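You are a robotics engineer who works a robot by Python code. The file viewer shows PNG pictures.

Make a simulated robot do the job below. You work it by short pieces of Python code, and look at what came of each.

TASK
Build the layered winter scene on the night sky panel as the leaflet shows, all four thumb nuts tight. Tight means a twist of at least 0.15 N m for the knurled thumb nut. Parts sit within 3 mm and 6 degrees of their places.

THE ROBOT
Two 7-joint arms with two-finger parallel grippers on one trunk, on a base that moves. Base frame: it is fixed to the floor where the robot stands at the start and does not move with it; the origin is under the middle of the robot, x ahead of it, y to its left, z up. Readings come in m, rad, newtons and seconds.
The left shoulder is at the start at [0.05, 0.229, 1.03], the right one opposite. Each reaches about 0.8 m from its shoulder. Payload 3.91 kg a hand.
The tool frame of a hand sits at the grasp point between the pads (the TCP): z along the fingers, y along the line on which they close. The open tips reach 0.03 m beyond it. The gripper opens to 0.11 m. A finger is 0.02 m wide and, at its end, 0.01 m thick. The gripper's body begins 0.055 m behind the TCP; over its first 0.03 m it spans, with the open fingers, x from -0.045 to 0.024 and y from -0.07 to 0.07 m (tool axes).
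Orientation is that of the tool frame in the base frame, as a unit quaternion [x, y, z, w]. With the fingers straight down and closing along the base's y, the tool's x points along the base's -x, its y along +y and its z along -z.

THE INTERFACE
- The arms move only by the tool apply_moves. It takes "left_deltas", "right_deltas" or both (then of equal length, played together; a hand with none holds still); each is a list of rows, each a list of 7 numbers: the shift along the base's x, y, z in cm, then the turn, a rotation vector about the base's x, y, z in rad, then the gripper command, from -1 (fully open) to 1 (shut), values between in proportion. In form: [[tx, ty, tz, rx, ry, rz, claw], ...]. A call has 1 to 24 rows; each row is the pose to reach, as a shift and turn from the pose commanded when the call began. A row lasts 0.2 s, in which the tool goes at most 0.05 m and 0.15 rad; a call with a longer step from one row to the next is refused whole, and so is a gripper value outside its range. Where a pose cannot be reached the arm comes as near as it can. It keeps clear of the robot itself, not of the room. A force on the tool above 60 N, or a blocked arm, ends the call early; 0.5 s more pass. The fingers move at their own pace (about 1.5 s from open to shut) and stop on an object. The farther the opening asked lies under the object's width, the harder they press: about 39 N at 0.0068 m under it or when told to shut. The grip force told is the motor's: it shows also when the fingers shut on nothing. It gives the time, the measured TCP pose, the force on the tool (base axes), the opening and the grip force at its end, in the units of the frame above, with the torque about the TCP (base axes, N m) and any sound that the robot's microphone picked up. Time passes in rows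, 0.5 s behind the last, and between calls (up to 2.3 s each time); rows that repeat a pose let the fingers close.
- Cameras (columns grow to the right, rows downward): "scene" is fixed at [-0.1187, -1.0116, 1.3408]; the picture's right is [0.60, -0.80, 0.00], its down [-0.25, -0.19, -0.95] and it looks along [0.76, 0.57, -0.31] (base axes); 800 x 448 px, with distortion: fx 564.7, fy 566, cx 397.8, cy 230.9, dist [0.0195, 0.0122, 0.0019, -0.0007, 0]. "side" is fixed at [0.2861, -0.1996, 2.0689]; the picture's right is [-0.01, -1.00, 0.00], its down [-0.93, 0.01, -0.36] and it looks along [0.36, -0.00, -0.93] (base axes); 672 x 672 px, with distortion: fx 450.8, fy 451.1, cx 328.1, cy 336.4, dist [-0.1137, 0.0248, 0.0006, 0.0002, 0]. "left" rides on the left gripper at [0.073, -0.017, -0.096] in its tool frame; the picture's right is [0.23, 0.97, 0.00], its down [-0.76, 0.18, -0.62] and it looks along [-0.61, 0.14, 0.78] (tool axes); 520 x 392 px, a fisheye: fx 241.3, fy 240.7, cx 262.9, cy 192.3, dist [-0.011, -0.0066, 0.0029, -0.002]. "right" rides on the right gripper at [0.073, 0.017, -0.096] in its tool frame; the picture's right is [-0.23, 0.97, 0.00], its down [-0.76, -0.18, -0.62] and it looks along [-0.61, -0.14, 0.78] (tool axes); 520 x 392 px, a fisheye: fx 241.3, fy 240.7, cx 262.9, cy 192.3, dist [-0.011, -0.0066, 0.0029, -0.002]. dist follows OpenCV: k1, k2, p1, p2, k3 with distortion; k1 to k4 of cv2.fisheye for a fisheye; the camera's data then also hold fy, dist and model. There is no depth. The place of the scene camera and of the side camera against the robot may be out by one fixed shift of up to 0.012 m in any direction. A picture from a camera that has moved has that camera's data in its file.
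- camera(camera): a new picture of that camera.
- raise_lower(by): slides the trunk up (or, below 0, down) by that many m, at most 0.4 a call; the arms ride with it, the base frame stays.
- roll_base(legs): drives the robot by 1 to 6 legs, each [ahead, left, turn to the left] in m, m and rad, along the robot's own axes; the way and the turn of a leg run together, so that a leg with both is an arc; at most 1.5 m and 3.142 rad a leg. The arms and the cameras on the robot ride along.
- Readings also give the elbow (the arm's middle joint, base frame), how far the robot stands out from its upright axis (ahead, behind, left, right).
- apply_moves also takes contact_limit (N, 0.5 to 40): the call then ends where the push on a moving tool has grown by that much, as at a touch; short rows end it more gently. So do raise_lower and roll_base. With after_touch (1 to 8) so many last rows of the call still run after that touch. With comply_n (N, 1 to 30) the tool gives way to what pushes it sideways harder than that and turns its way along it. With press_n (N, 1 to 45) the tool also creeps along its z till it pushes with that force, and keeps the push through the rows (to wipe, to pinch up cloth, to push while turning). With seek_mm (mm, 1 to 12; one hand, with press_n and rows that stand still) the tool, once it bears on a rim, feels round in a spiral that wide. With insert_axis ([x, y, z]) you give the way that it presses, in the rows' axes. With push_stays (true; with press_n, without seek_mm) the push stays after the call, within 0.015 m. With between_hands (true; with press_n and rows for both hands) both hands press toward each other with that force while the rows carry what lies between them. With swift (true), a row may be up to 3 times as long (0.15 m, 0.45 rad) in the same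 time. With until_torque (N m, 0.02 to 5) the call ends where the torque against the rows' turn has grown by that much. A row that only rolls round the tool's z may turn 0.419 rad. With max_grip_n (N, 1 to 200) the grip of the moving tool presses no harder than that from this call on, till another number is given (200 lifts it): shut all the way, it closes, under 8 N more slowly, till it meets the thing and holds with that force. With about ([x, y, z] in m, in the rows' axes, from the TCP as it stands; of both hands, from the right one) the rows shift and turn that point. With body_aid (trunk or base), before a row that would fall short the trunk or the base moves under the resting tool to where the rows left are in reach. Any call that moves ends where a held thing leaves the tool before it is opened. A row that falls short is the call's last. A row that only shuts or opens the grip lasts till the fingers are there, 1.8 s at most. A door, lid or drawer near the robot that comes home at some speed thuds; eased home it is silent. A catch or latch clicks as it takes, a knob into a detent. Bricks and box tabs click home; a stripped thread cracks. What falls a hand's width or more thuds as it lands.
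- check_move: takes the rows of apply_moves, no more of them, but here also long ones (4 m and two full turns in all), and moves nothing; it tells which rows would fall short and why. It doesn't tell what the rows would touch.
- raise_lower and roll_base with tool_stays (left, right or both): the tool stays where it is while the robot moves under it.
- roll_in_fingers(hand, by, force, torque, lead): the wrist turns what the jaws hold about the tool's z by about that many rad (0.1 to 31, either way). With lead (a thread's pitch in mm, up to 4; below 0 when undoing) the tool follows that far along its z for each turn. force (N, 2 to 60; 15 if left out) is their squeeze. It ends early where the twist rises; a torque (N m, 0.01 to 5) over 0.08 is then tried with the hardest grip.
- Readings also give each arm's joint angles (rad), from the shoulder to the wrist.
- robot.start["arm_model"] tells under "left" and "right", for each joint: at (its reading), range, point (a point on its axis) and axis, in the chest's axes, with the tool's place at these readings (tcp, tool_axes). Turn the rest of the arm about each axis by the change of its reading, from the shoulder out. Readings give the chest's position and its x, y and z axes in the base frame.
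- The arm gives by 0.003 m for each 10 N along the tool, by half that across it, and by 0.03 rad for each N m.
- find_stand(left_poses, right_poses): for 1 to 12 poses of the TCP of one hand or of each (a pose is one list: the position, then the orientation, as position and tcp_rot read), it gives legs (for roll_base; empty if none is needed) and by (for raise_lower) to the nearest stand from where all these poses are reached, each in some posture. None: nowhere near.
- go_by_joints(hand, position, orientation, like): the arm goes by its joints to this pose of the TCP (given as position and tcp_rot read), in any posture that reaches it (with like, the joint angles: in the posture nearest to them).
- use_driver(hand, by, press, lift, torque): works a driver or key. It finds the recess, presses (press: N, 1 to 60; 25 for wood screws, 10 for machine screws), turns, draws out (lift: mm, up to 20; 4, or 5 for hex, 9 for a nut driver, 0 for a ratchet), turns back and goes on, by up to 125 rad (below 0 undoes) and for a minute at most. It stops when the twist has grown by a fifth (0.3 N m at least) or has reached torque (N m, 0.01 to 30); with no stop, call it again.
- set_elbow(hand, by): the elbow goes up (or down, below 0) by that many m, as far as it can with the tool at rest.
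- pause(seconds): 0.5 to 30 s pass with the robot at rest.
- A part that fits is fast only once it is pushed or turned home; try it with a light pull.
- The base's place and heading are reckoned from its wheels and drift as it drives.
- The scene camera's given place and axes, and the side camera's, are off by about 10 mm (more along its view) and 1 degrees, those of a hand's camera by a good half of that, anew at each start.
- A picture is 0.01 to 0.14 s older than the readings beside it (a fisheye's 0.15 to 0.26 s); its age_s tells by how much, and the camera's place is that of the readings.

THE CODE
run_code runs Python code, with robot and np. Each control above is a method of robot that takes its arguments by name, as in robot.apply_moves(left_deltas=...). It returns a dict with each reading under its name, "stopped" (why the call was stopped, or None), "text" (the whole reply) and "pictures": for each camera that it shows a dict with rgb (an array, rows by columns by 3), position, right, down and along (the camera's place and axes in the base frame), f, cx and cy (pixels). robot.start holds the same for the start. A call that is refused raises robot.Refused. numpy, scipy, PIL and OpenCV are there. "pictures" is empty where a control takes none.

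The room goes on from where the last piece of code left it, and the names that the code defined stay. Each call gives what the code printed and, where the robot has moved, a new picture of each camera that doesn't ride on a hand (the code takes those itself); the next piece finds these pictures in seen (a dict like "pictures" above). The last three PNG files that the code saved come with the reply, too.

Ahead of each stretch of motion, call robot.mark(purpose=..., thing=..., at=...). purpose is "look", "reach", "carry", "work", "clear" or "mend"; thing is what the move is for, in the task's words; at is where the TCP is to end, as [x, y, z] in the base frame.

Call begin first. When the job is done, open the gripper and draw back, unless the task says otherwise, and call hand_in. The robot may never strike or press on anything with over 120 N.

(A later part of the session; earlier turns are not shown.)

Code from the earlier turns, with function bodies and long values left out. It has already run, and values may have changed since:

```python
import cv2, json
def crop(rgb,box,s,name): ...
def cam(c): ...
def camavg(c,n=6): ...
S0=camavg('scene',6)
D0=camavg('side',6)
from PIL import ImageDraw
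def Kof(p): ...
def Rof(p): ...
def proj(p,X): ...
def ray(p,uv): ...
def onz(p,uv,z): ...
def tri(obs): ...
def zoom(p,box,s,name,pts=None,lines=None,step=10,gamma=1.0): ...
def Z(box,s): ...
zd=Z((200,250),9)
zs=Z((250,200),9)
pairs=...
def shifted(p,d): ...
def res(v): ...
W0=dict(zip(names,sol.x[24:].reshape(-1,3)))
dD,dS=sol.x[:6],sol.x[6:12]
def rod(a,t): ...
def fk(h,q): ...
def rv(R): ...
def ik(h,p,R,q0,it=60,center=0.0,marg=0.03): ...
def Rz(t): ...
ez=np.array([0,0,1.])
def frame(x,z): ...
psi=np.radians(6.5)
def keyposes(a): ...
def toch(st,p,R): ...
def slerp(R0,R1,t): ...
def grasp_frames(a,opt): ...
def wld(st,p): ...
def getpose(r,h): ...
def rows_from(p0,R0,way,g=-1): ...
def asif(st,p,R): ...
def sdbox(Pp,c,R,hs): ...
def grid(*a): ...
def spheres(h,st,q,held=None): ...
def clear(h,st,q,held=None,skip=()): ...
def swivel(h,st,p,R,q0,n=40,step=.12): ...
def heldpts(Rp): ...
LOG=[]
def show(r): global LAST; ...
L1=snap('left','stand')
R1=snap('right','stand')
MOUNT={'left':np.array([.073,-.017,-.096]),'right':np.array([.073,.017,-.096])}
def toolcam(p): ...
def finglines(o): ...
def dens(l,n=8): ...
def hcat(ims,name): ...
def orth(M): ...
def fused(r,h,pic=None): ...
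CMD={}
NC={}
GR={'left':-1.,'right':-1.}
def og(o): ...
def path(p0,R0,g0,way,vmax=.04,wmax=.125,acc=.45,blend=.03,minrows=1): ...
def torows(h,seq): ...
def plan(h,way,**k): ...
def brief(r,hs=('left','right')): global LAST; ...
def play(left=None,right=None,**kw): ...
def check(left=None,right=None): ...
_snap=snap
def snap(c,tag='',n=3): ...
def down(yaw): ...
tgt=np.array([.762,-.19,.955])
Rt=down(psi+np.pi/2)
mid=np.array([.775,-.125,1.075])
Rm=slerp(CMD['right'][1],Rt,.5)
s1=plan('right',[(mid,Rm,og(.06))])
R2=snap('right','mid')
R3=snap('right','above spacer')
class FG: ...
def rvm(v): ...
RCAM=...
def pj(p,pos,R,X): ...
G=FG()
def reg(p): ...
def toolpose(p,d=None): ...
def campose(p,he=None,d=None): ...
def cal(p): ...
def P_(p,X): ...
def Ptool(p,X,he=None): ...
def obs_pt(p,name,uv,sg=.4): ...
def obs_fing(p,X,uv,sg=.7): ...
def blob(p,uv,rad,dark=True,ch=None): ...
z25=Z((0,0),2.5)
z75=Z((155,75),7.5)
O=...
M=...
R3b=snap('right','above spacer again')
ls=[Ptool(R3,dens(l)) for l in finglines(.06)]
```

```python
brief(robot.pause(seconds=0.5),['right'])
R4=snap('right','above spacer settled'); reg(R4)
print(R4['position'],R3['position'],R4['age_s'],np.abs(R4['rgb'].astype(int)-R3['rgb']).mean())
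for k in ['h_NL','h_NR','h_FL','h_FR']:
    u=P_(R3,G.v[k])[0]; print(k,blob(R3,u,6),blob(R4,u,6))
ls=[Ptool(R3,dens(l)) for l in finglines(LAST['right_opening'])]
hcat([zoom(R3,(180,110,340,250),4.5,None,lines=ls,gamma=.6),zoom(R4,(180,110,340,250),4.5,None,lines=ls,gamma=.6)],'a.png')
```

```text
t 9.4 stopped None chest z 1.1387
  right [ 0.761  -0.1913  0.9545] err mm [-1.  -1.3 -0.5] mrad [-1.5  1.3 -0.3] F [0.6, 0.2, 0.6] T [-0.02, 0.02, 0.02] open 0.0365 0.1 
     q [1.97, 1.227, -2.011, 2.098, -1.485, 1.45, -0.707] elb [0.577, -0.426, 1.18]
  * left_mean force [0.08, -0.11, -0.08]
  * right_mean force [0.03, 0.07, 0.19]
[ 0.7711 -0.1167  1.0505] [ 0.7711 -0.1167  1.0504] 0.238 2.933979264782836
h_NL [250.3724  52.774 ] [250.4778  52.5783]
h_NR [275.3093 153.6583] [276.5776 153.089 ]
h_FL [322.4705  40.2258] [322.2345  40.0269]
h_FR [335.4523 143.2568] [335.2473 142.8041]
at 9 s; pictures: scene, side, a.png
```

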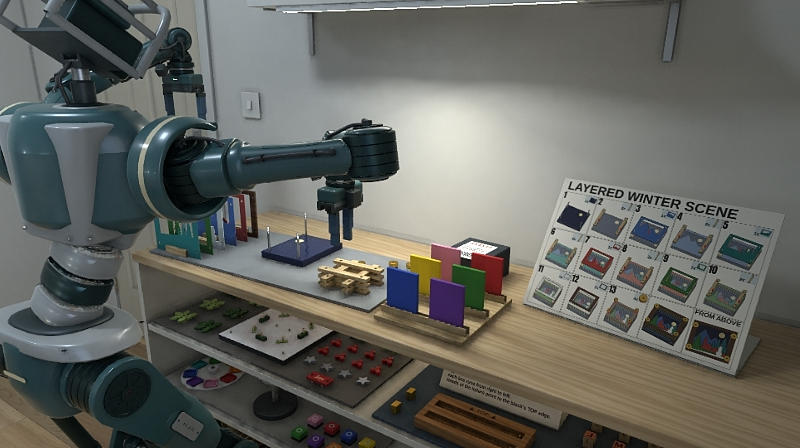

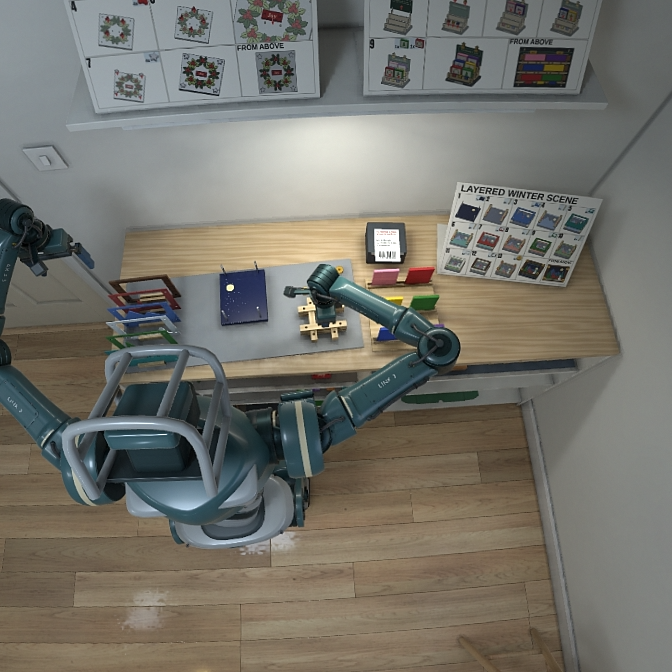

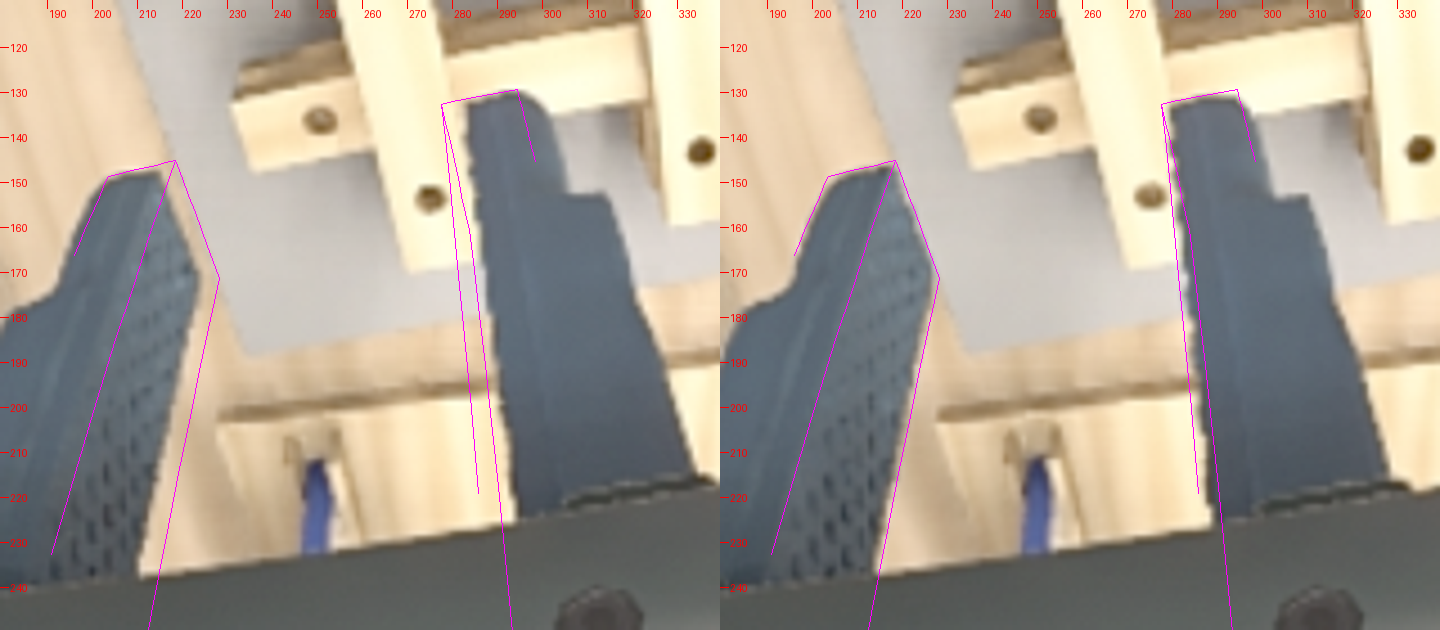

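```python
for k in list(G.f):
    if k[0] in(R3['id'],R2['id']) and k[1]=='fing': del G.f[k]
    elif k[0]==R3['id']: del G.f[k]
for k,o in O.items():
    for p,uv,rad in o:
        if p is R3: obs_pt(R4,k,blob(R4,np.array(uv)+[0,-.3],min(rad,5 if k=='h_NR' else 9)),.25)
z45=Z((180,110),4.5)
obs_fing(R4,[.01,-.0182,.03],z45(893-720,164)); obs_fing(R4,[-.01,-.0182,.03],z45(934-720,276)); obs_fing(R4,[.01,.0182,.03],z45(1167-720,104))
def dist_f(a,b,d,sg=.0001): G.add(('d',a,b),[a,b],lambda A,B:np.array([(np.linalg.norm(A-B)-d)/sg,(A[2]-B[2])/.0004]))
for a,b in [('h_NL','h_NR'),('h_FL','h_FR'),('h2_L','h2_FL'),('h2_R','h2_FR'),('postNR','postNL'),('postFR','postFL')]: dist_f(a,b,.1)
dist_f('postNR','postFR',.15); dist_f('postNL','postFL',.15)
G.solve(it=12)
for n in G.v:
    if n in G.sd: print(n,G.v[n],(G.sd[n]*1e3).round(1))
print([(k,G.res(k).round(1)) for k in G.f if np.abs(G.res(k)).max()>1.5])
def hold(seq,n=1): return list(seq)+[seq[-1]]*n
def setg(seq,g,frm=0): return [(p,R,g if i>=frm else gg) for i,(p,R,gg) in enumerate(seq)]
c=(G.v['h_NL']+G.v['h_NR'])/2; d=G.v['h_NL']-G.v['h_NR']; yaw=np.arctan2(d[1],d[0]); print(c,np.degrees(yaw))
play(right=hold(plan('right',[(c+[0,0,.03+.012],down(yaw),GR['right'])],vmax=.03)))
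R5=reg(snap('right','just above spacer 1'))
zoom(R5,(130,0,460,260),4,'a.png',step=20,pts=P_(R5,[G.v[k] for k in O]))
```

```text
he_left [-0.0012  0.003   0.0038  0.0022  0.0024  0.0037] [0.8 0.6 1.  3.  4.1 3. ]
he_right [-0.0034  0.0073 -0.0022  0.0094 -0.0099 -0.0007] [0.6 0.4 1.  1.8 2.2 2.8]
he_side [-0.0008  0.0023 -0.0017 -0.0009  0.0139  0.0011] [5.5 6.5 4.4 4.7 4.7 3.4]
he_scene [-0.0093  0.0012  0.0007 -0.0077 -0.0053 -0.0038] [4.9 4.2 5.5 3.7 4.2 3.3]
none [0.] [999.5]
pose0 [-0.0001 -0.0001  0.      0.      0.0001 -0.0003] [0.6 0.6 0.6 1.2 1.2 1.2]
pose1 [-0.0004  0.      0.0004 -0.      0.     -0.0001] [0.5 0.5 0.5 1.1 1.1 1. ]
pose2 [ 0.0004 -0.0005 -0.0003 -0.0005 -0.0001  0.    ] [0.4 0.4 0.5 1.1 1.1 1. ]
tip [-0.0004  0.0005 -0.    ] [0.2 0.3 0.7]
h_NL [ 0.7641 -0.1375  0.847 ] [0.5 0.6 1.3]
h_NR [ 0.7752 -0.2369  0.847 ] [0.6 0.7 1.3]
h_FL [ 0.8237 -0.1308  0.8469] [0.5 0.7 1.4]
h_FR [ 0.8348 -0.2302  0.847 ] [0.6 0.7 1.3]
h2_L [ 0.7465 -0.1596  0.8386] [0.5 0.6 1.3]
h2_R [ 0.7531 -0.2194  0.8387] [0.6 0.7 1.3]
h2_FL [ 0.8458 -0.1485  0.8386] [0.5 0.7 1.3]
h2_FR [ 0.8525 -0.2081  0.8387] [0.6 0.8 1.3]
nut [ 0.9487 -0.196   0.8205] [1.  1.  1.7]
nutA [ 0.8959 -0.1311  0.82  ] [2.  0.9 3.9]
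nutC [ 0.9088 -0.2472  0.8193] [1.4 1.5 2.7]
nutD [ 0.9675 -0.2374  0.8204] [1.8 1.5 2.7]
moon [0.9051 0.0988 0.8264] [1.1 0.9 1.8]
pan_NR [ 0.7993 -0.0218  0.8261] [1.  0.9 1.8]
pan_FR [ 0.9684 -0.0037  0.825 ] [1.4 1.1 2. ]
pan_FL [0.9535 0.1355 0.8256] [1.5 1.2 2.1]
pan_NL [0.7852 0.1175 0.826 ] [1.2 1.1 2. ]
postNR [0.8074 0.0004 0.8932] [0.9 0.8 1.6]
postNL [0.7975 0.0999 0.8932] [1.1 0.8 1.6]
postFR [0.9566 0.0158 0.8931] [0.9 1.  1.6]
postFL [0.9467 0.1153 0.8931] [1.1 1.  1.6]
pose5 [ 0.0002  0.0005 -0.0002  0.0001  0.      0.0001] [0.5 0.5 0.5 1.2 1.2 1. ]
[]
[ 0.7696 -0.1872  0.847 ] 96.3210266452767
t 10.7 stopped None chest z 1.1388
  right [ 0.7695 -0.1884  0.8875] err mm [-0.1 -1.2 -1.5] mrad [-0.2  2.8  2.9] F [0.7, -0.3, -0.2] T [0.01, 0.02, -0.02] open 0.0365 0.1 
     q [1.808, 1.178, -2.061, 2.046, -1.611, 1.29, -0.693] elb [0.5941, -0.4172, 1.1618]
  * right joints allow a turn about the tool's z of [3.665, -2.269]
at 11 s; pictures: scene, side, a.png
```

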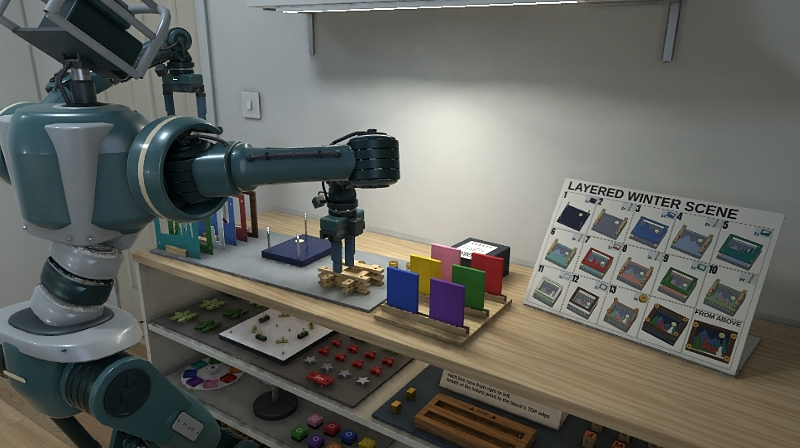

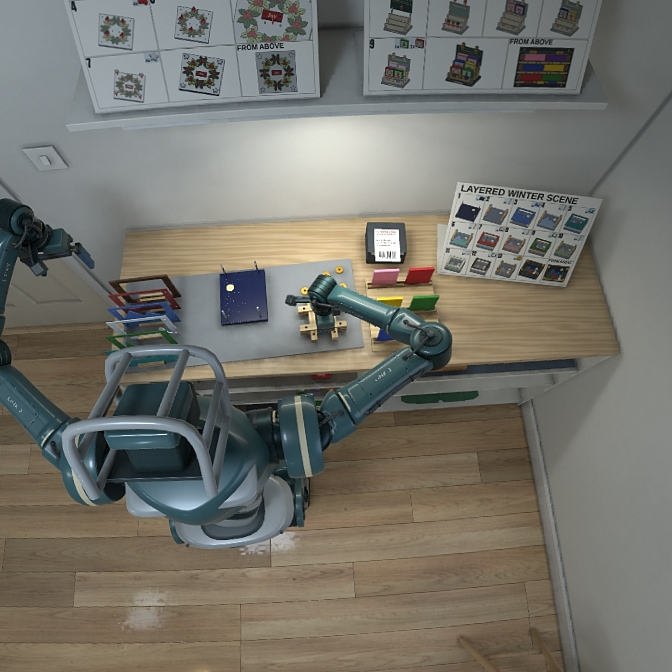

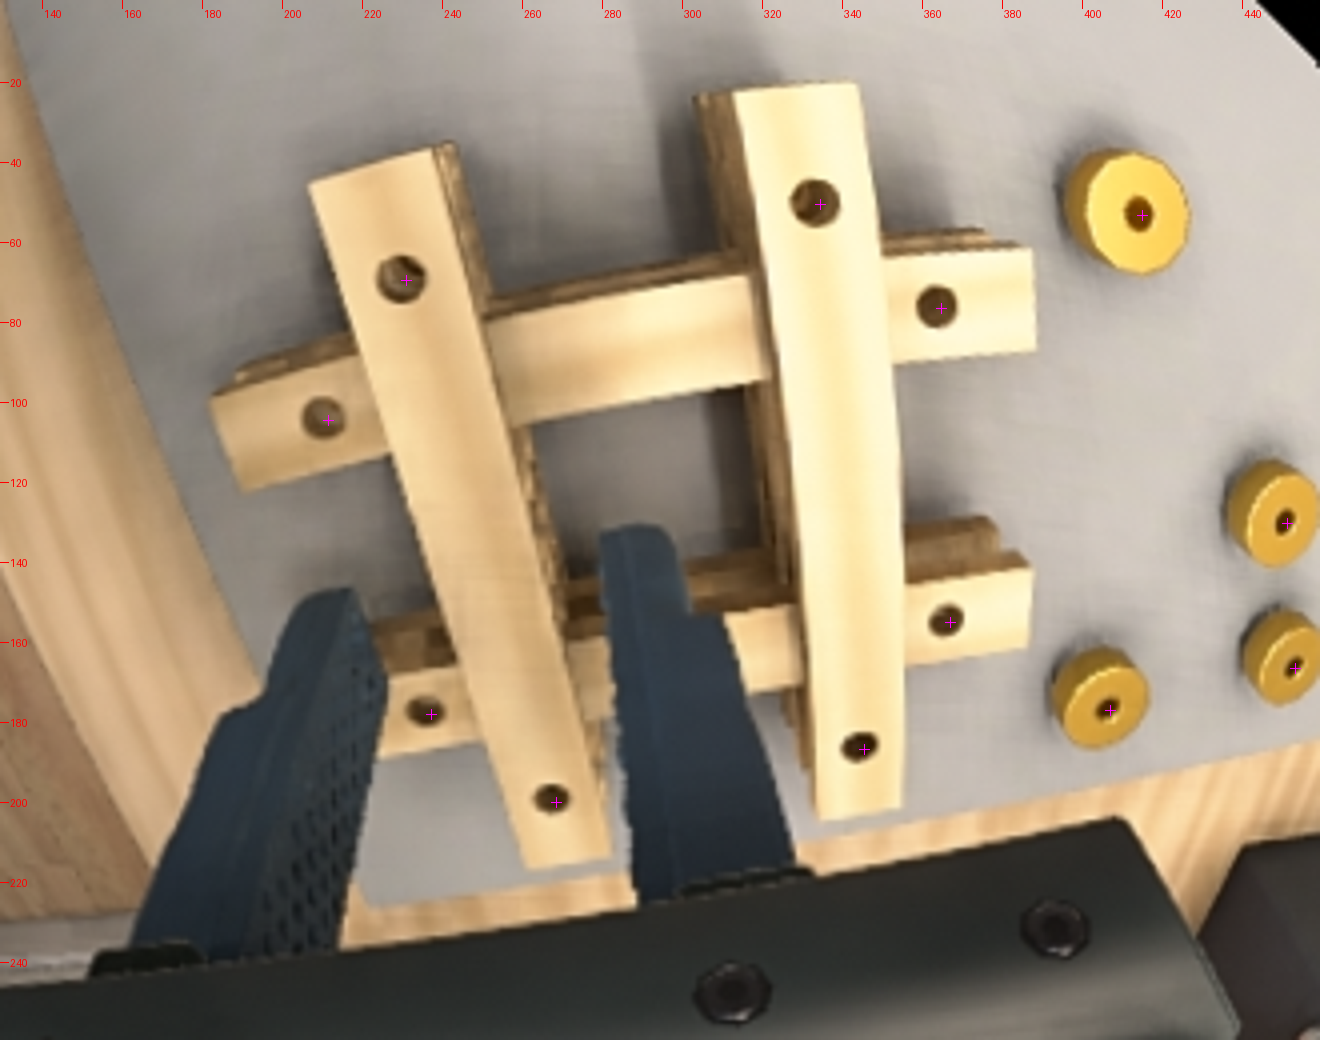

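```python
from scipy.ndimage import map_coordinates, gaussian_filter1d
def edges(p,uv,nrm,rng=3.,lin=False):
    img=p['rgb'].astype(float)
    s=np.arange(-rng-1.5,rng+1.51,.25); tg=np.c_[-nrm[:,1],nrm[:,0]]
    if 'spl' not in p:
        from scipy.ndimage import spline_filter
        p['spl']=[spline_filter(img[:,:,c]) for c in range(3)]
    prof=0
    for t in(-.6,0,.6):
        q=uv[:,None,:]+nrm[:,None,:]*s[None,:,None]+tg[:,None,:]*t
        prof=prof+np.stack([map_coordinates(p['spl'][c],[q[...,1],q[...,0]],prefilter=False,mode='nearest') for c in range(3)],-1)/3
    g=np.linalg.norm(gaussian_filter1d(prof,2.0,axis=1,order=1),axis=2)*4
    w=g*np.exp(-.5*(s/(rng*1.2))**2)[None]; pk=(g[:,1:-1]>=g[:,:-2])&(g[:,1:-1]>=g[:,2:])&(np.abs(s[1:-1])<=rng)[None]
    i=np.argmax(np.where(pk,w[:,1:-1],0),1)+1; n=np.arange(len(uv)); a,b,c=g[n,i-1],g[n,i],g[n,i+1]
    off=s[i]+.25*.5*(a-c)/np.minimum(a-2*b+c,-1e-9); st_=np.where(pk[n,i-1],b,0)
    return uv+nrm*np.clip(off,-rng-1,rng+1)[:,None],st_
def box8(x,y,z): return grid(x,y,z)
def handmask(p,grow=2):
    h=p['cam']; m=np.zeros(p['rgb'].shape[:2],np.uint8)
    if h not in('left','right'): return m
    o=p['open']/2
    for s in(1,-1):
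        for yy,zz in(((o,o+.0105),(-.06,.03)),((o,o+.019),(-.06,.011))):
            X=grid([-.01,.01],[s*yy[0],s*yy[1]],np.linspace(*zz,6)); cv2.fillConvexPoly(m,cv2.convexHull(Ptool(p,X).round().astype(np.int32)),1)
    poly={'right':[(0,392),(60,300),(91,247),(150,240),(250,226),(330,213),(411,202),(441,256),(470,330),(470,392)],'left':[(30,392),(48,250),(74,205),(88,218),(160,238),(250,254),(340,263),(422,266),(442,314),(460,392)]}[h]
    cv2.fillPoly(m,[np.array(poly,np.int32)],1)
    yy,xx=np.mgrid[:392,:520]; m[np.hypot(xx-262,yy-192)>256]=1
    return cv2.dilate(m,np.ones((2*grow+1,2*grow+1),np.uint8))
def seg(a,b,n,m=.08):
    t=np.linspace(m,1-m,n)[:,None]; a=np.array(a,float); b=np.array(b,float); X=a+(b-a)*t; return np.stack([X,X+(b-a)/np.linalg.norm(b-a)*2e-4],1)
def circ(c,r,n=16,a0=0,a1=2*np.pi):
    t=np.linspace(a0,a1,n,endpoint=False); f=lambda t:np.array(c,float)+r*np.c_[np.cos(t),np.sin(t),0*t]; return np.stack([f(t),f(t+.03)],1)
def add_edges(p,key,names,model,rng=3.,sg=.5,thr=8.,tool=False,mask=None,keep=None):
    """model(*vars, campos)->(n,2,3) in base (or tool) frame"""
    def pr(he,d,vs):
        if tool: pos,R=MOUNT[p['cam']]+he[:3],rvm(he[3:])@RCAM[p['cam']]
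        else: pos,R=campose(p,he,d)
        return pos,R,model(*vs,pos)
    pos,R,X=pr(G.v[p['vars'][0]],G.v[p['vars'][1]],[G.v[n] for n in names])
    a=pj(p,pos,R,X[:,0]); t=pj(p,pos,R,X[:,1])-a; t/=np.linalg.norm(t,axis=1)[:,None]; nrm=np.c_[-t[:,1],t[:,0]]
    m=handmask(p) if mask is None else mask; H,W=m.shape
    ok=(a[:,0]>3)&(a[:,0]<W-4)&(a[:,1]>3)&(a[:,1]<H-4); ai=np.clip(a.round().astype(int),0,[W-1,H-1]); ok&=m[ai[:,1],ai[:,0]]==0
    if keep is not None: ok&=keep(X[:,0],a)
    me,st_=edges(p,a,nrm,rng); ok&=st_>thr; me=me[ok]; nr=nrm[ok]
    p.setdefault('meas',{})[key]=(me,a)
    def fn(he,d,*vs):
        pos,R,X=pr(he,d,vs); return ((pj(p,pos,R,X[ok,0])-me)*nr).sum(1)/sg
    G.add((p['id'],key),p['vars']+list(names),fn); return ok.sum()
def rigid(v,X):   # v: x,y,z,yaw[,rx,ry]
    R=Rz(v[3]) if len(v)==4 else Rz(v[3])@rvm([v[4],v[5],0]); return X@R.T+v[:3]
def spacer_model(v,dm,pos):   # long axis = local x, top face at z=0 ; dm: L,W,hole r
    L,W,r=dm[0]/2,dm[1]/2,dm[2]
    return rigid(v,np.concatenate([circ([.05,0,0],r),circ([-.05,0,0],r),seg([-L,W,0],[L,W,0],14),seg([-L,-W,0],[L,-W,0],14),seg([L,-W,0],[L,W,0],4,.2),seg([-L,-W,0],[-L,W,0],4,.2)]))
def viz(p,box,s,name,keys=None,gamma=1.,extra=None):
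    im=zoom(p,box,s,None,step=20,gamma=gamma); d=ImageDraw.Draw(im); f=lambda u:((u[0]+.5-int(box[0]))*s,(u[1]+.5-int(box[1]))*s)
    for k,(me,a) in p.get('meas',{}).items():
        if keys is not None and k not in keys: continue
        for u in a: x,y=f(u); d.ellipse([x-1,y-1,x+1,y+1],fill=(255,0,255))
        for u in me: x,y=f(u); d.ellipse([x-1,y-1,x+1,y+1],fill=(0,255,0))
    if extra is not None:
        for u in extra: x,y=f(u); d.line([(x-5,y),(x+5,y)],fill=(255,0,0)); d.line([(x,y-5),(x,y+5)],fill=(255,0,0))
    if name: im.save(name)
    return im
def rms(k): r=G.res(k); return (len(r),round(float(np.sqrt(np.mean(np.minimum(r*r,9)))),2) if len(r) else 0)
G.var('spdim',[.136,.018,.0036],[.003,.002,.001])
for nm,(a,b) in {'s1':('h_NL','h_NR'),'s2':('h_FL','h_FR'),'s3':('h2_L','h2_FL'),'s4':('h2_R','h2_FR')}.items():
    d=G.v[a]-G.v[b]; G.var(nm,np.r_[(G.v[a]+G.v[b])/2,np.arctan2(d[1],d[0])])
    G.add(('tie',nm),[nm,a,b],lambda v,A,B:(rigid(v,np.array([[.05,0,0],[-.05,0,0]]))-[A,B]).ravel()/.0001)
for k in ['nut','nutA','nutC','nutD']: obs_pt(R5,k,blob(R5,P_(R5,G.v[k])[0]+[-.7,0],5.5),.4)
for rng in(3,1.5):
    for p in(R4,R5):
        for nm in['s1','s2']: add_edges(p,nm,[nm,'spdim'],spacer_model,rng)
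        for nm in['s3','s4']: add_edges(p,nm,[nm,'spdim'],lambda v,dm,pos:spacer_model(v,dm,pos)[:32],rng)
    G.solve(it=5)
for n in ['he_right','tip','spdim','s1','s2','s3','s4',R5['pn'],'postNR']: print(n,G.v[n],(G.sd[n]*1e3).round(1))
print([rms((R5['id'],k)) for k in R5['meas']])
x,R=toolpose(R5); print('spacer in tool',R.T@(G.v['s1'][:3]-x),'tool-cmd',x-CMD['right'][0])
viz(R5,(170,10,400,230),5,'a.png')
```

```text
he_right [-0.0032  0.0074 -0.0024  0.0095 -0.0103 -0.0002] [0.6 0.3 1.  1.7 1.9 2.7]
tip [-0.0004  0.0006 -0.    ] [0.2 0.3 0.7]
spdim [0.1358 0.018  0.0035] [0.2 0.1 0. ]
s1 [ 0.7694 -0.1871  0.8468  1.6807] [0.4 0.6 1.2 3. ]
s2 [ 0.8291 -0.1805  0.8468  1.6804] [0.4 0.6 1.2 2.9]
s3 [ 0.7959 -0.1539  0.839  -3.0317] [0.4 0.6 1.1 3.1]
s4 [ 0.8024 -0.2135  0.8391 -3.0309] [0.4 0.6 1.2 3.3]
pose6 [ 0.0006 -0.0002  0.0003 -0.0006  0.0003  0.0007] [0.4 0.4 0.4 1.1 1.1 0.9]
postNR [0.8073 0.0005 0.8933] [0.8 0.8 1.6]
[(68, 0.37), (64, 0.36), (32, 0.33), (32, 0.29)]
spacer in tool [ 0.0012 -0.0006  0.0419] tool-cmd [ 0.0006 -0.001  -0.0003]
at 11 s; pictures: a.png
```

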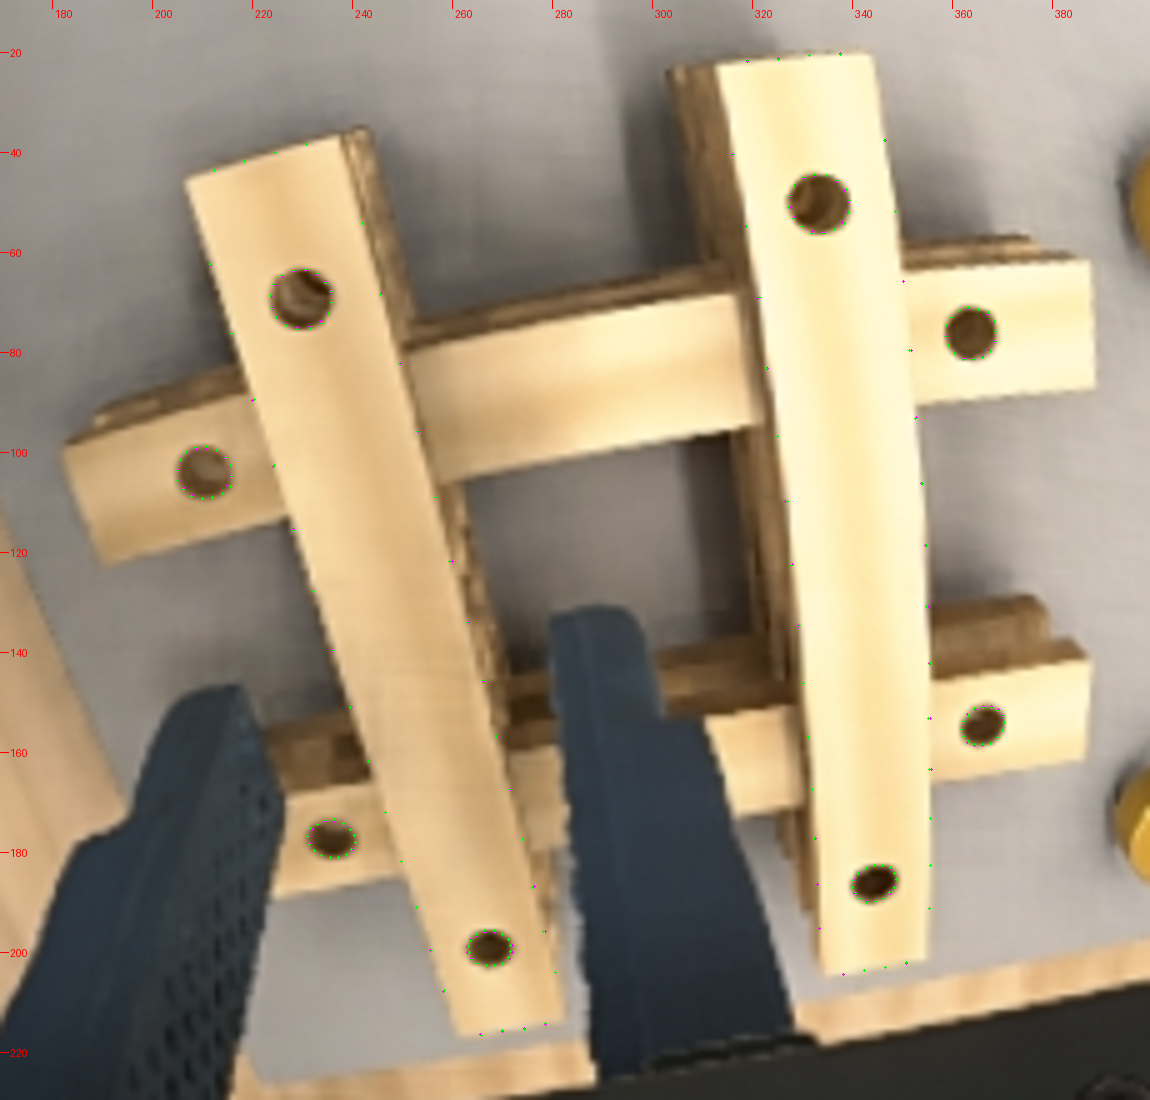

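```python
def rel(p,h,x_t,R_t):
    """command that brings the true tool from its pose in picture p to (x_t,R_t)"""
    x,R=toolpose(p); return p['cmd'][0]+(x_t-x),R_t@R.T@p['cmd'][1]
v=G.v['s1']; xg,Rg_=rel(R5,'right',v[:3]+[0,0,.03-.007],down(v[3]))
s=plan('right',[(xg,Rg_,GR['right'])],vmax=.02); s=hold(s)+[(xg,Rg_,1.)]
play(right=s,max_grip_n=20)
R6=reg(snap('right','spacer 1 gripped'))
zoom(R6,(130,0,460,260),4,'a.png',step=20)
```

```text
t 12.9 stopped None chest z 1.1388
  right [ 0.7692 -0.1851  0.8693] err mm [ 0.4  1.  -0.8] mrad [ 0.5  3.5 -2.3] F [-0.1, 0.7, 0.0] T [0.02, 0.01, 0.05] open 0.0173 19.2 
     q [1.796, 1.155, -2.112, 2.033, -1.639, 1.232, -0.67] elb [0.601, -0.4149, 1.1602]
  * left_mean force [0.09, 0.12, -0.11]
  * right_mean force [0.04, -0.01, -0.03]
  * right joints allow a turn about the tool's z of [3.665, -2.269]
at 13 s; pictures: scene, side, a.png
```

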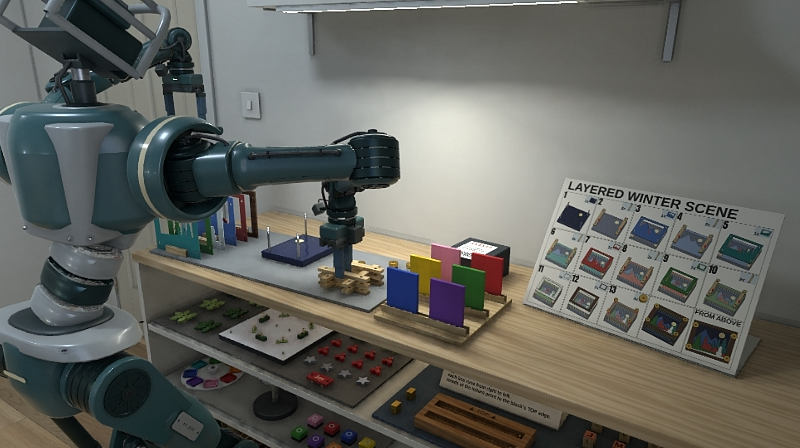

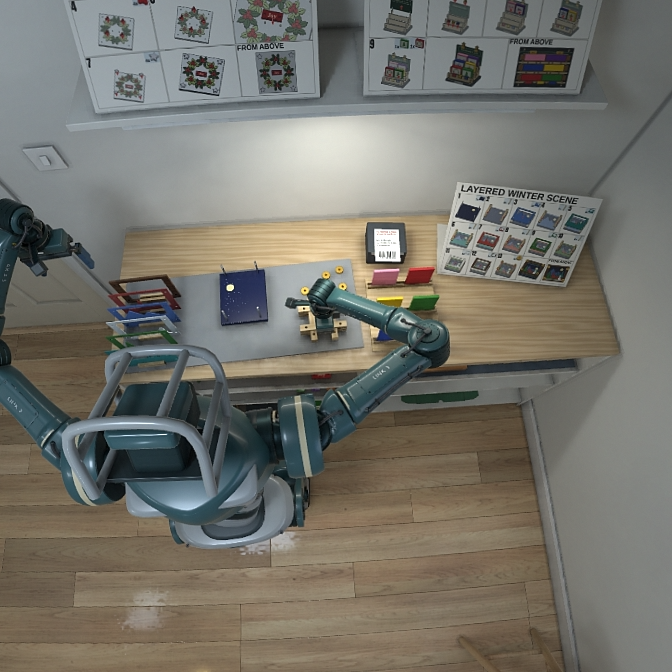

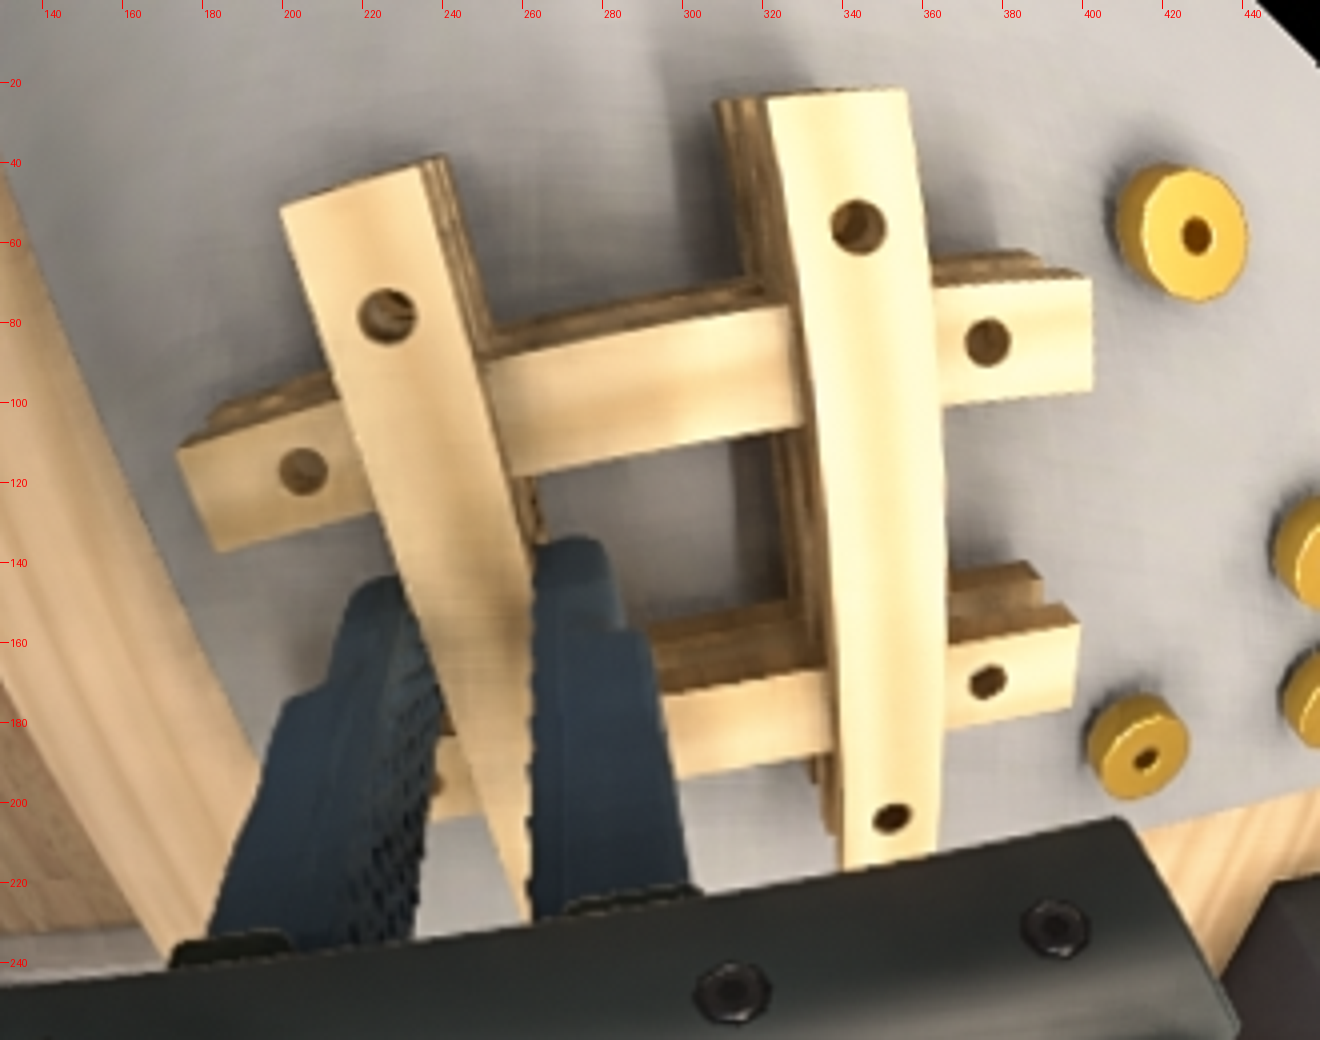

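```python
def fit_static_pile(p,names):
    for rng in(3,1.5):
        for nm,full in names:
            add_edges(p,nm,[nm,'spdim'],spacer_model if full else (lambda v,dm,pos:spacer_model(v,dm,pos)[:32]),rng)
        G.solve(free=[p['pn']],it=4)
fit_static_pile(R6,[('s2',1),('s3',0),('s4',0)])
def held_spacer_model(v,dm,pos):  # v: x,y,z(top face) in tool, yaw, pitch
    X=spacer_model(np.zeros(4),dm,pos); return X@(Rz(v[3])@rvm([0,v[4],0])).T+v[:3]
def fit_held(p,nm,init=(0,0,.023,0,0)):
    G.var(nm,init,[.003,.0004,.002,.004,.01],mu=[0,0,.023,0,0])
    for rng in(4,2,1.5):
        add_edges(p,nm,[nm,'spdim'],held_spacer_model,rng,tool=True); G.solve(free=[nm],it=4)
    print(nm,G.v[nm],(G.sd[nm]*1e3).round(1),rms((p['id'],nm)))
fit_held(R6,'hs1')
G.solve(it=3)
for n in ['he_right','tip','hs1',R6['pn']]: print(n,G.v[n],(G.sd[n]*1e3).round(1))
x,R=toolpose(R6); print('spacer in tool by pile fit',R.T@(G.v['s1'][:3]-x),'tool-cmd',x-CMD['right'][0])
robot.mark(purpose='carry',thing='first spacer onto the far posts',at=[.952,.066,.857])
p0=CMD['right'][0]; Rt=down(np.radians(5.8)+np.pi/2)
s=plan('right',[(p0+[0,0,.06],CMD['right'][1],1.),(np.array([.83,-.07,.955]),Rt,1.),(np.array([.895,.04,.95]),Rt,1.)])
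print(check(right=s)); play(right=hold(s))
R7=reg(snap('right','over panel'))
zoom(R7,(60,0,480,260),3.4,'a.png',step=20,pts=P_(R7,[G.v[k] for k in M]))
```

```text
hs1 [-0.0006  0.      0.0228 -0.0025  0.004 ] [0.1 0.2 0.7 2.6 8.5] (33, 0.48)
he_right [-0.0033  0.0074 -0.0022  0.0095 -0.0102  0.0008] [0.6 0.3 0.9 1.6 1.8 2.4]
tip [-0.0004  0.0006 -0.    ] [0.2 0.2 0.7]
hs1 [-0.0006  0.      0.0227 -0.0018  0.0033] [0.4 0.2 1.1 3.  8.8]
pose7 [ 0.0004 -0.0006 -0.0005  0.0001  0.0001 -0.0002] [0.3 0.3 0.3 1.1 1.1 0.9]
spacer in tool by pile fit [-0.0006  0.0001  0.0225] tool-cmd [ 0.0002 -0.0002 -0.0007]
every row is in reach
t 15.4 stopped None chest z 1.1415
  right [0.8949 0.0407 0.9487] err mm [-0.1  0.7 -1.3] mrad [1.3 1.5 3.5] F [-0.3, 0.1, -0.4] T [-0.02, 0.01, 0.0] open 0.0173 19.1 
     q [1.751, 0.344, -1.873, 1.286, -1.337, 1.391, -0.641] elb [0.7281, -0.205, 1.1889]
  * right joints allow a turn about the tool's z of [3.84, -2.269]
at 15 s; pictures: scene, side, a.png
```

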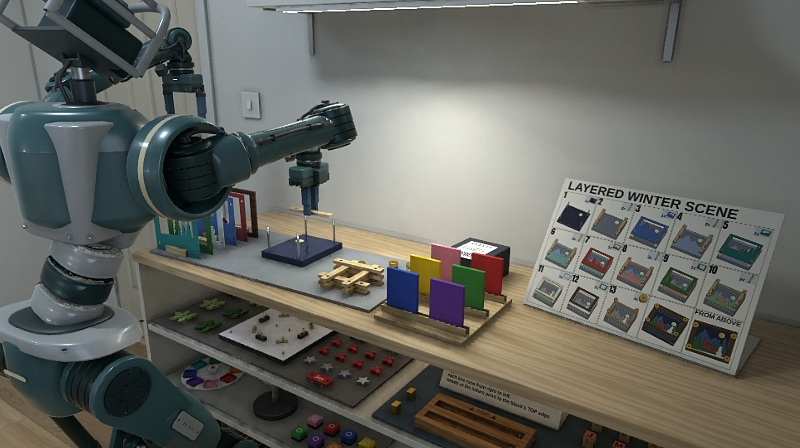

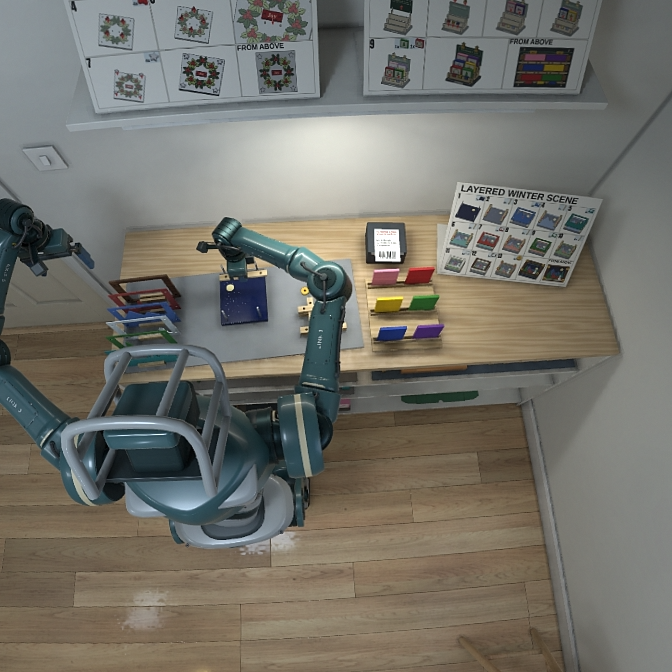

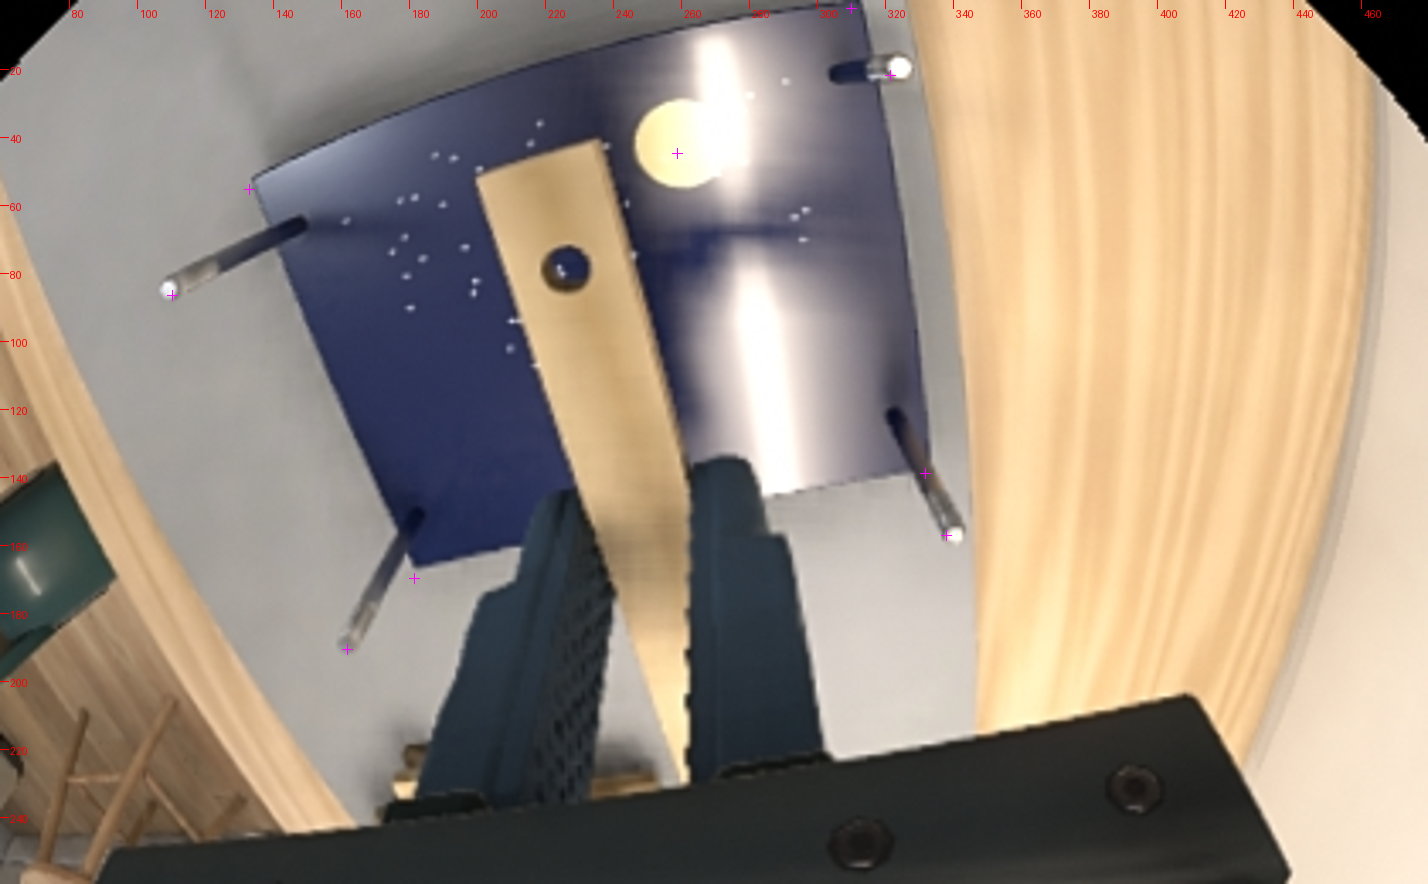

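```python
POSTS=np.array([[-.075,.05,0],[-.075,-.05,0],[.075,.05,0],[.075,-.05,0]]); PN=['postNL','postNR','postFL','postFR']
def posts_model(v,dm,pos,z0=.008,which=range(4),top=True,n=10):   # dm: L,W,H,r,rtop
    out=[]
    for c in rigid(v,POSTS)[list(which)]:
        d=c-pos; d[2]=0; d/=np.linalg.norm(d); t=np.array([-d[1],d[0],0])
        for s in(1,-1): out.append(seg(c+s*dm[3]*t+[0,0,z0],c+s*dm[3]*t+[0,0,dm[2]-.003],n,.02))
        if top: a=np.arctan2(d[1],d[0]); out.append(circ(c+[0,0,dm[2]],dm[4],6,a-1.0,a+1.4))
    return np.concatenate(out)
def panel_model(v,dm,pos):
    L,W=dm[0]/2,dm[1]/2
    return rigid(v,np.concatenate([seg([-L,W,0],[L,W,0],14),seg([-L,-W,0],[L,-W,0],14),seg([L,-W,0],[L,W,0],12),seg([-L,-W,0],[-L,W,0],12)]))
def moon_model(v,m,pos): return rigid(v,circ([m[0],m[1],.0003],m[2],20))
pc=np.mean([G.v[k] for k in PN],0); G.var('panel',[pc[0],pc[1],.826,np.radians(5.8)])
G.var('pdim',[.17,.14,.067,.0025,.0023],[.002,.002,.003,.0005,.0005])
m=Rz(-G.v['panel'][3])@(G.v['moon']-G.v['panel'][:3]); G.var('moonp',[m[0],m[1],.012],.003)
G.add(('tie','panel'),['panel','pdim']+PN,lambda v,dm,*Ps:(rigid(v,POSTS+[0,0,dm[2]])-np.array(Ps)).ravel()/.0003)
G.add(('tie','moon'),['panel','moonp','moon'],lambda v,m,X:(rigid(v,np.array([m[0],m[1],0]))-X)/.0002)
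z34=Z((60,0),3.4)
for k,uv in {'postNL':(169,289),'postFL':(899,67),'postFR':(955,535),'postNR':(347,643)}.items(): obs_pt(R7,k,z34(*uv),.6)
G.solve(it=5)
def heldmask(p,nm):
    m=handmask(p); v=G.v[nm]
    for x0,x1 in zip(np.linspace(-.068,.068,9),np.linspace(-.068,.068,9)[1:]):
        X=grid([x0,x1],[-.0105,.0105],[0,.008])@Rz(v[3]).T+v[:3]; cv2.fillConvexPoly(m,cv2.convexHull(Ptool(p,X).round().astype(np.int32)),1)
    return cv2.dilate(m,np.ones((3,3),np.uint8))
fit_held(R7,'hs1b',G.v['hs1'])
R7['mask']=heldmask(R7,'hs1b')
for rng in(3,1.5,1.5):
    for p in(R7,R2,R1):
        add_edges(p,'panel',['panel','pdim'],panel_model,rng,mask=p.get('mask'),sg=.6)
        add_edges(p,'moon',['panel','moonp'],moon_model,rng,mask=p.get('mask'),thr=20)
        if p is not R1: add_edges(p,'posts',['panel','pdim'],posts_model,min(rng,2),mask=p.get('mask'),sg=.6)
    G.solve(it=3)
for n in ['he_right','panel','pdim','moonp',R7['pn'],'s2']: print(n,G.v[n],(G.sd[n]*1e3).round(1))
print([(k,rms((p['id'],k))) for p in(R7,R2,R1) for k in p['meas']]); print(toolpose(R7)[0]-CMD['right'][0])
viz(R7,(95,0,355,200),5.5,'a.png')
hcat([zoom(R7,(295,0,335,40),16,None),zoom(R7,(100,60,150,100),16,None)],'b.png')
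```

```text
hs1b [-0.0005  0.0002  0.0216 -0.0014  0.0034] [0.1 0.2 0.7 2.6 8.5] (32, 0.83)
he_right [-0.0035  0.0074 -0.0018  0.0093 -0.0103  0.0008] [0.5 0.3 0.8 1.1 1.3 1.8]
panel [0.8775 0.0578 0.8254 0.1001] [0.5 0.5 1.  2. ]
pdim [0.17   0.1403 0.0685 0.0027 0.0023] [0.3 0.3 0.4 0.1 0.2]
moonp [0.0325 0.0385 0.0122] [0.2 0.2 0.1]
pose8 [-0.0007 -0.0016 -0.0006 -0.0003  0.0008  0.0004] [0.4 0.4 0.5 1.1 1.1 1. ]
s2 [ 0.8291 -0.1802  0.8465  1.6794] [0.3 0.5 0.9 2. ]
[('hs1b', (32, 0.82)), ('panel', (38, 0.88)), ('moon', (13, 0.2)), ('posts', (102, 0.64)), ('panel', (41, 0.92)), ('moon', (20, 0.29)), ('posts', (78, 0.71)), ('panel', (52, 0.38)), ('moon', (20, 0.34))]
[-0.0004 -0.0008 -0.001 ]
at 15 s; pictures: a.png, b.png
```

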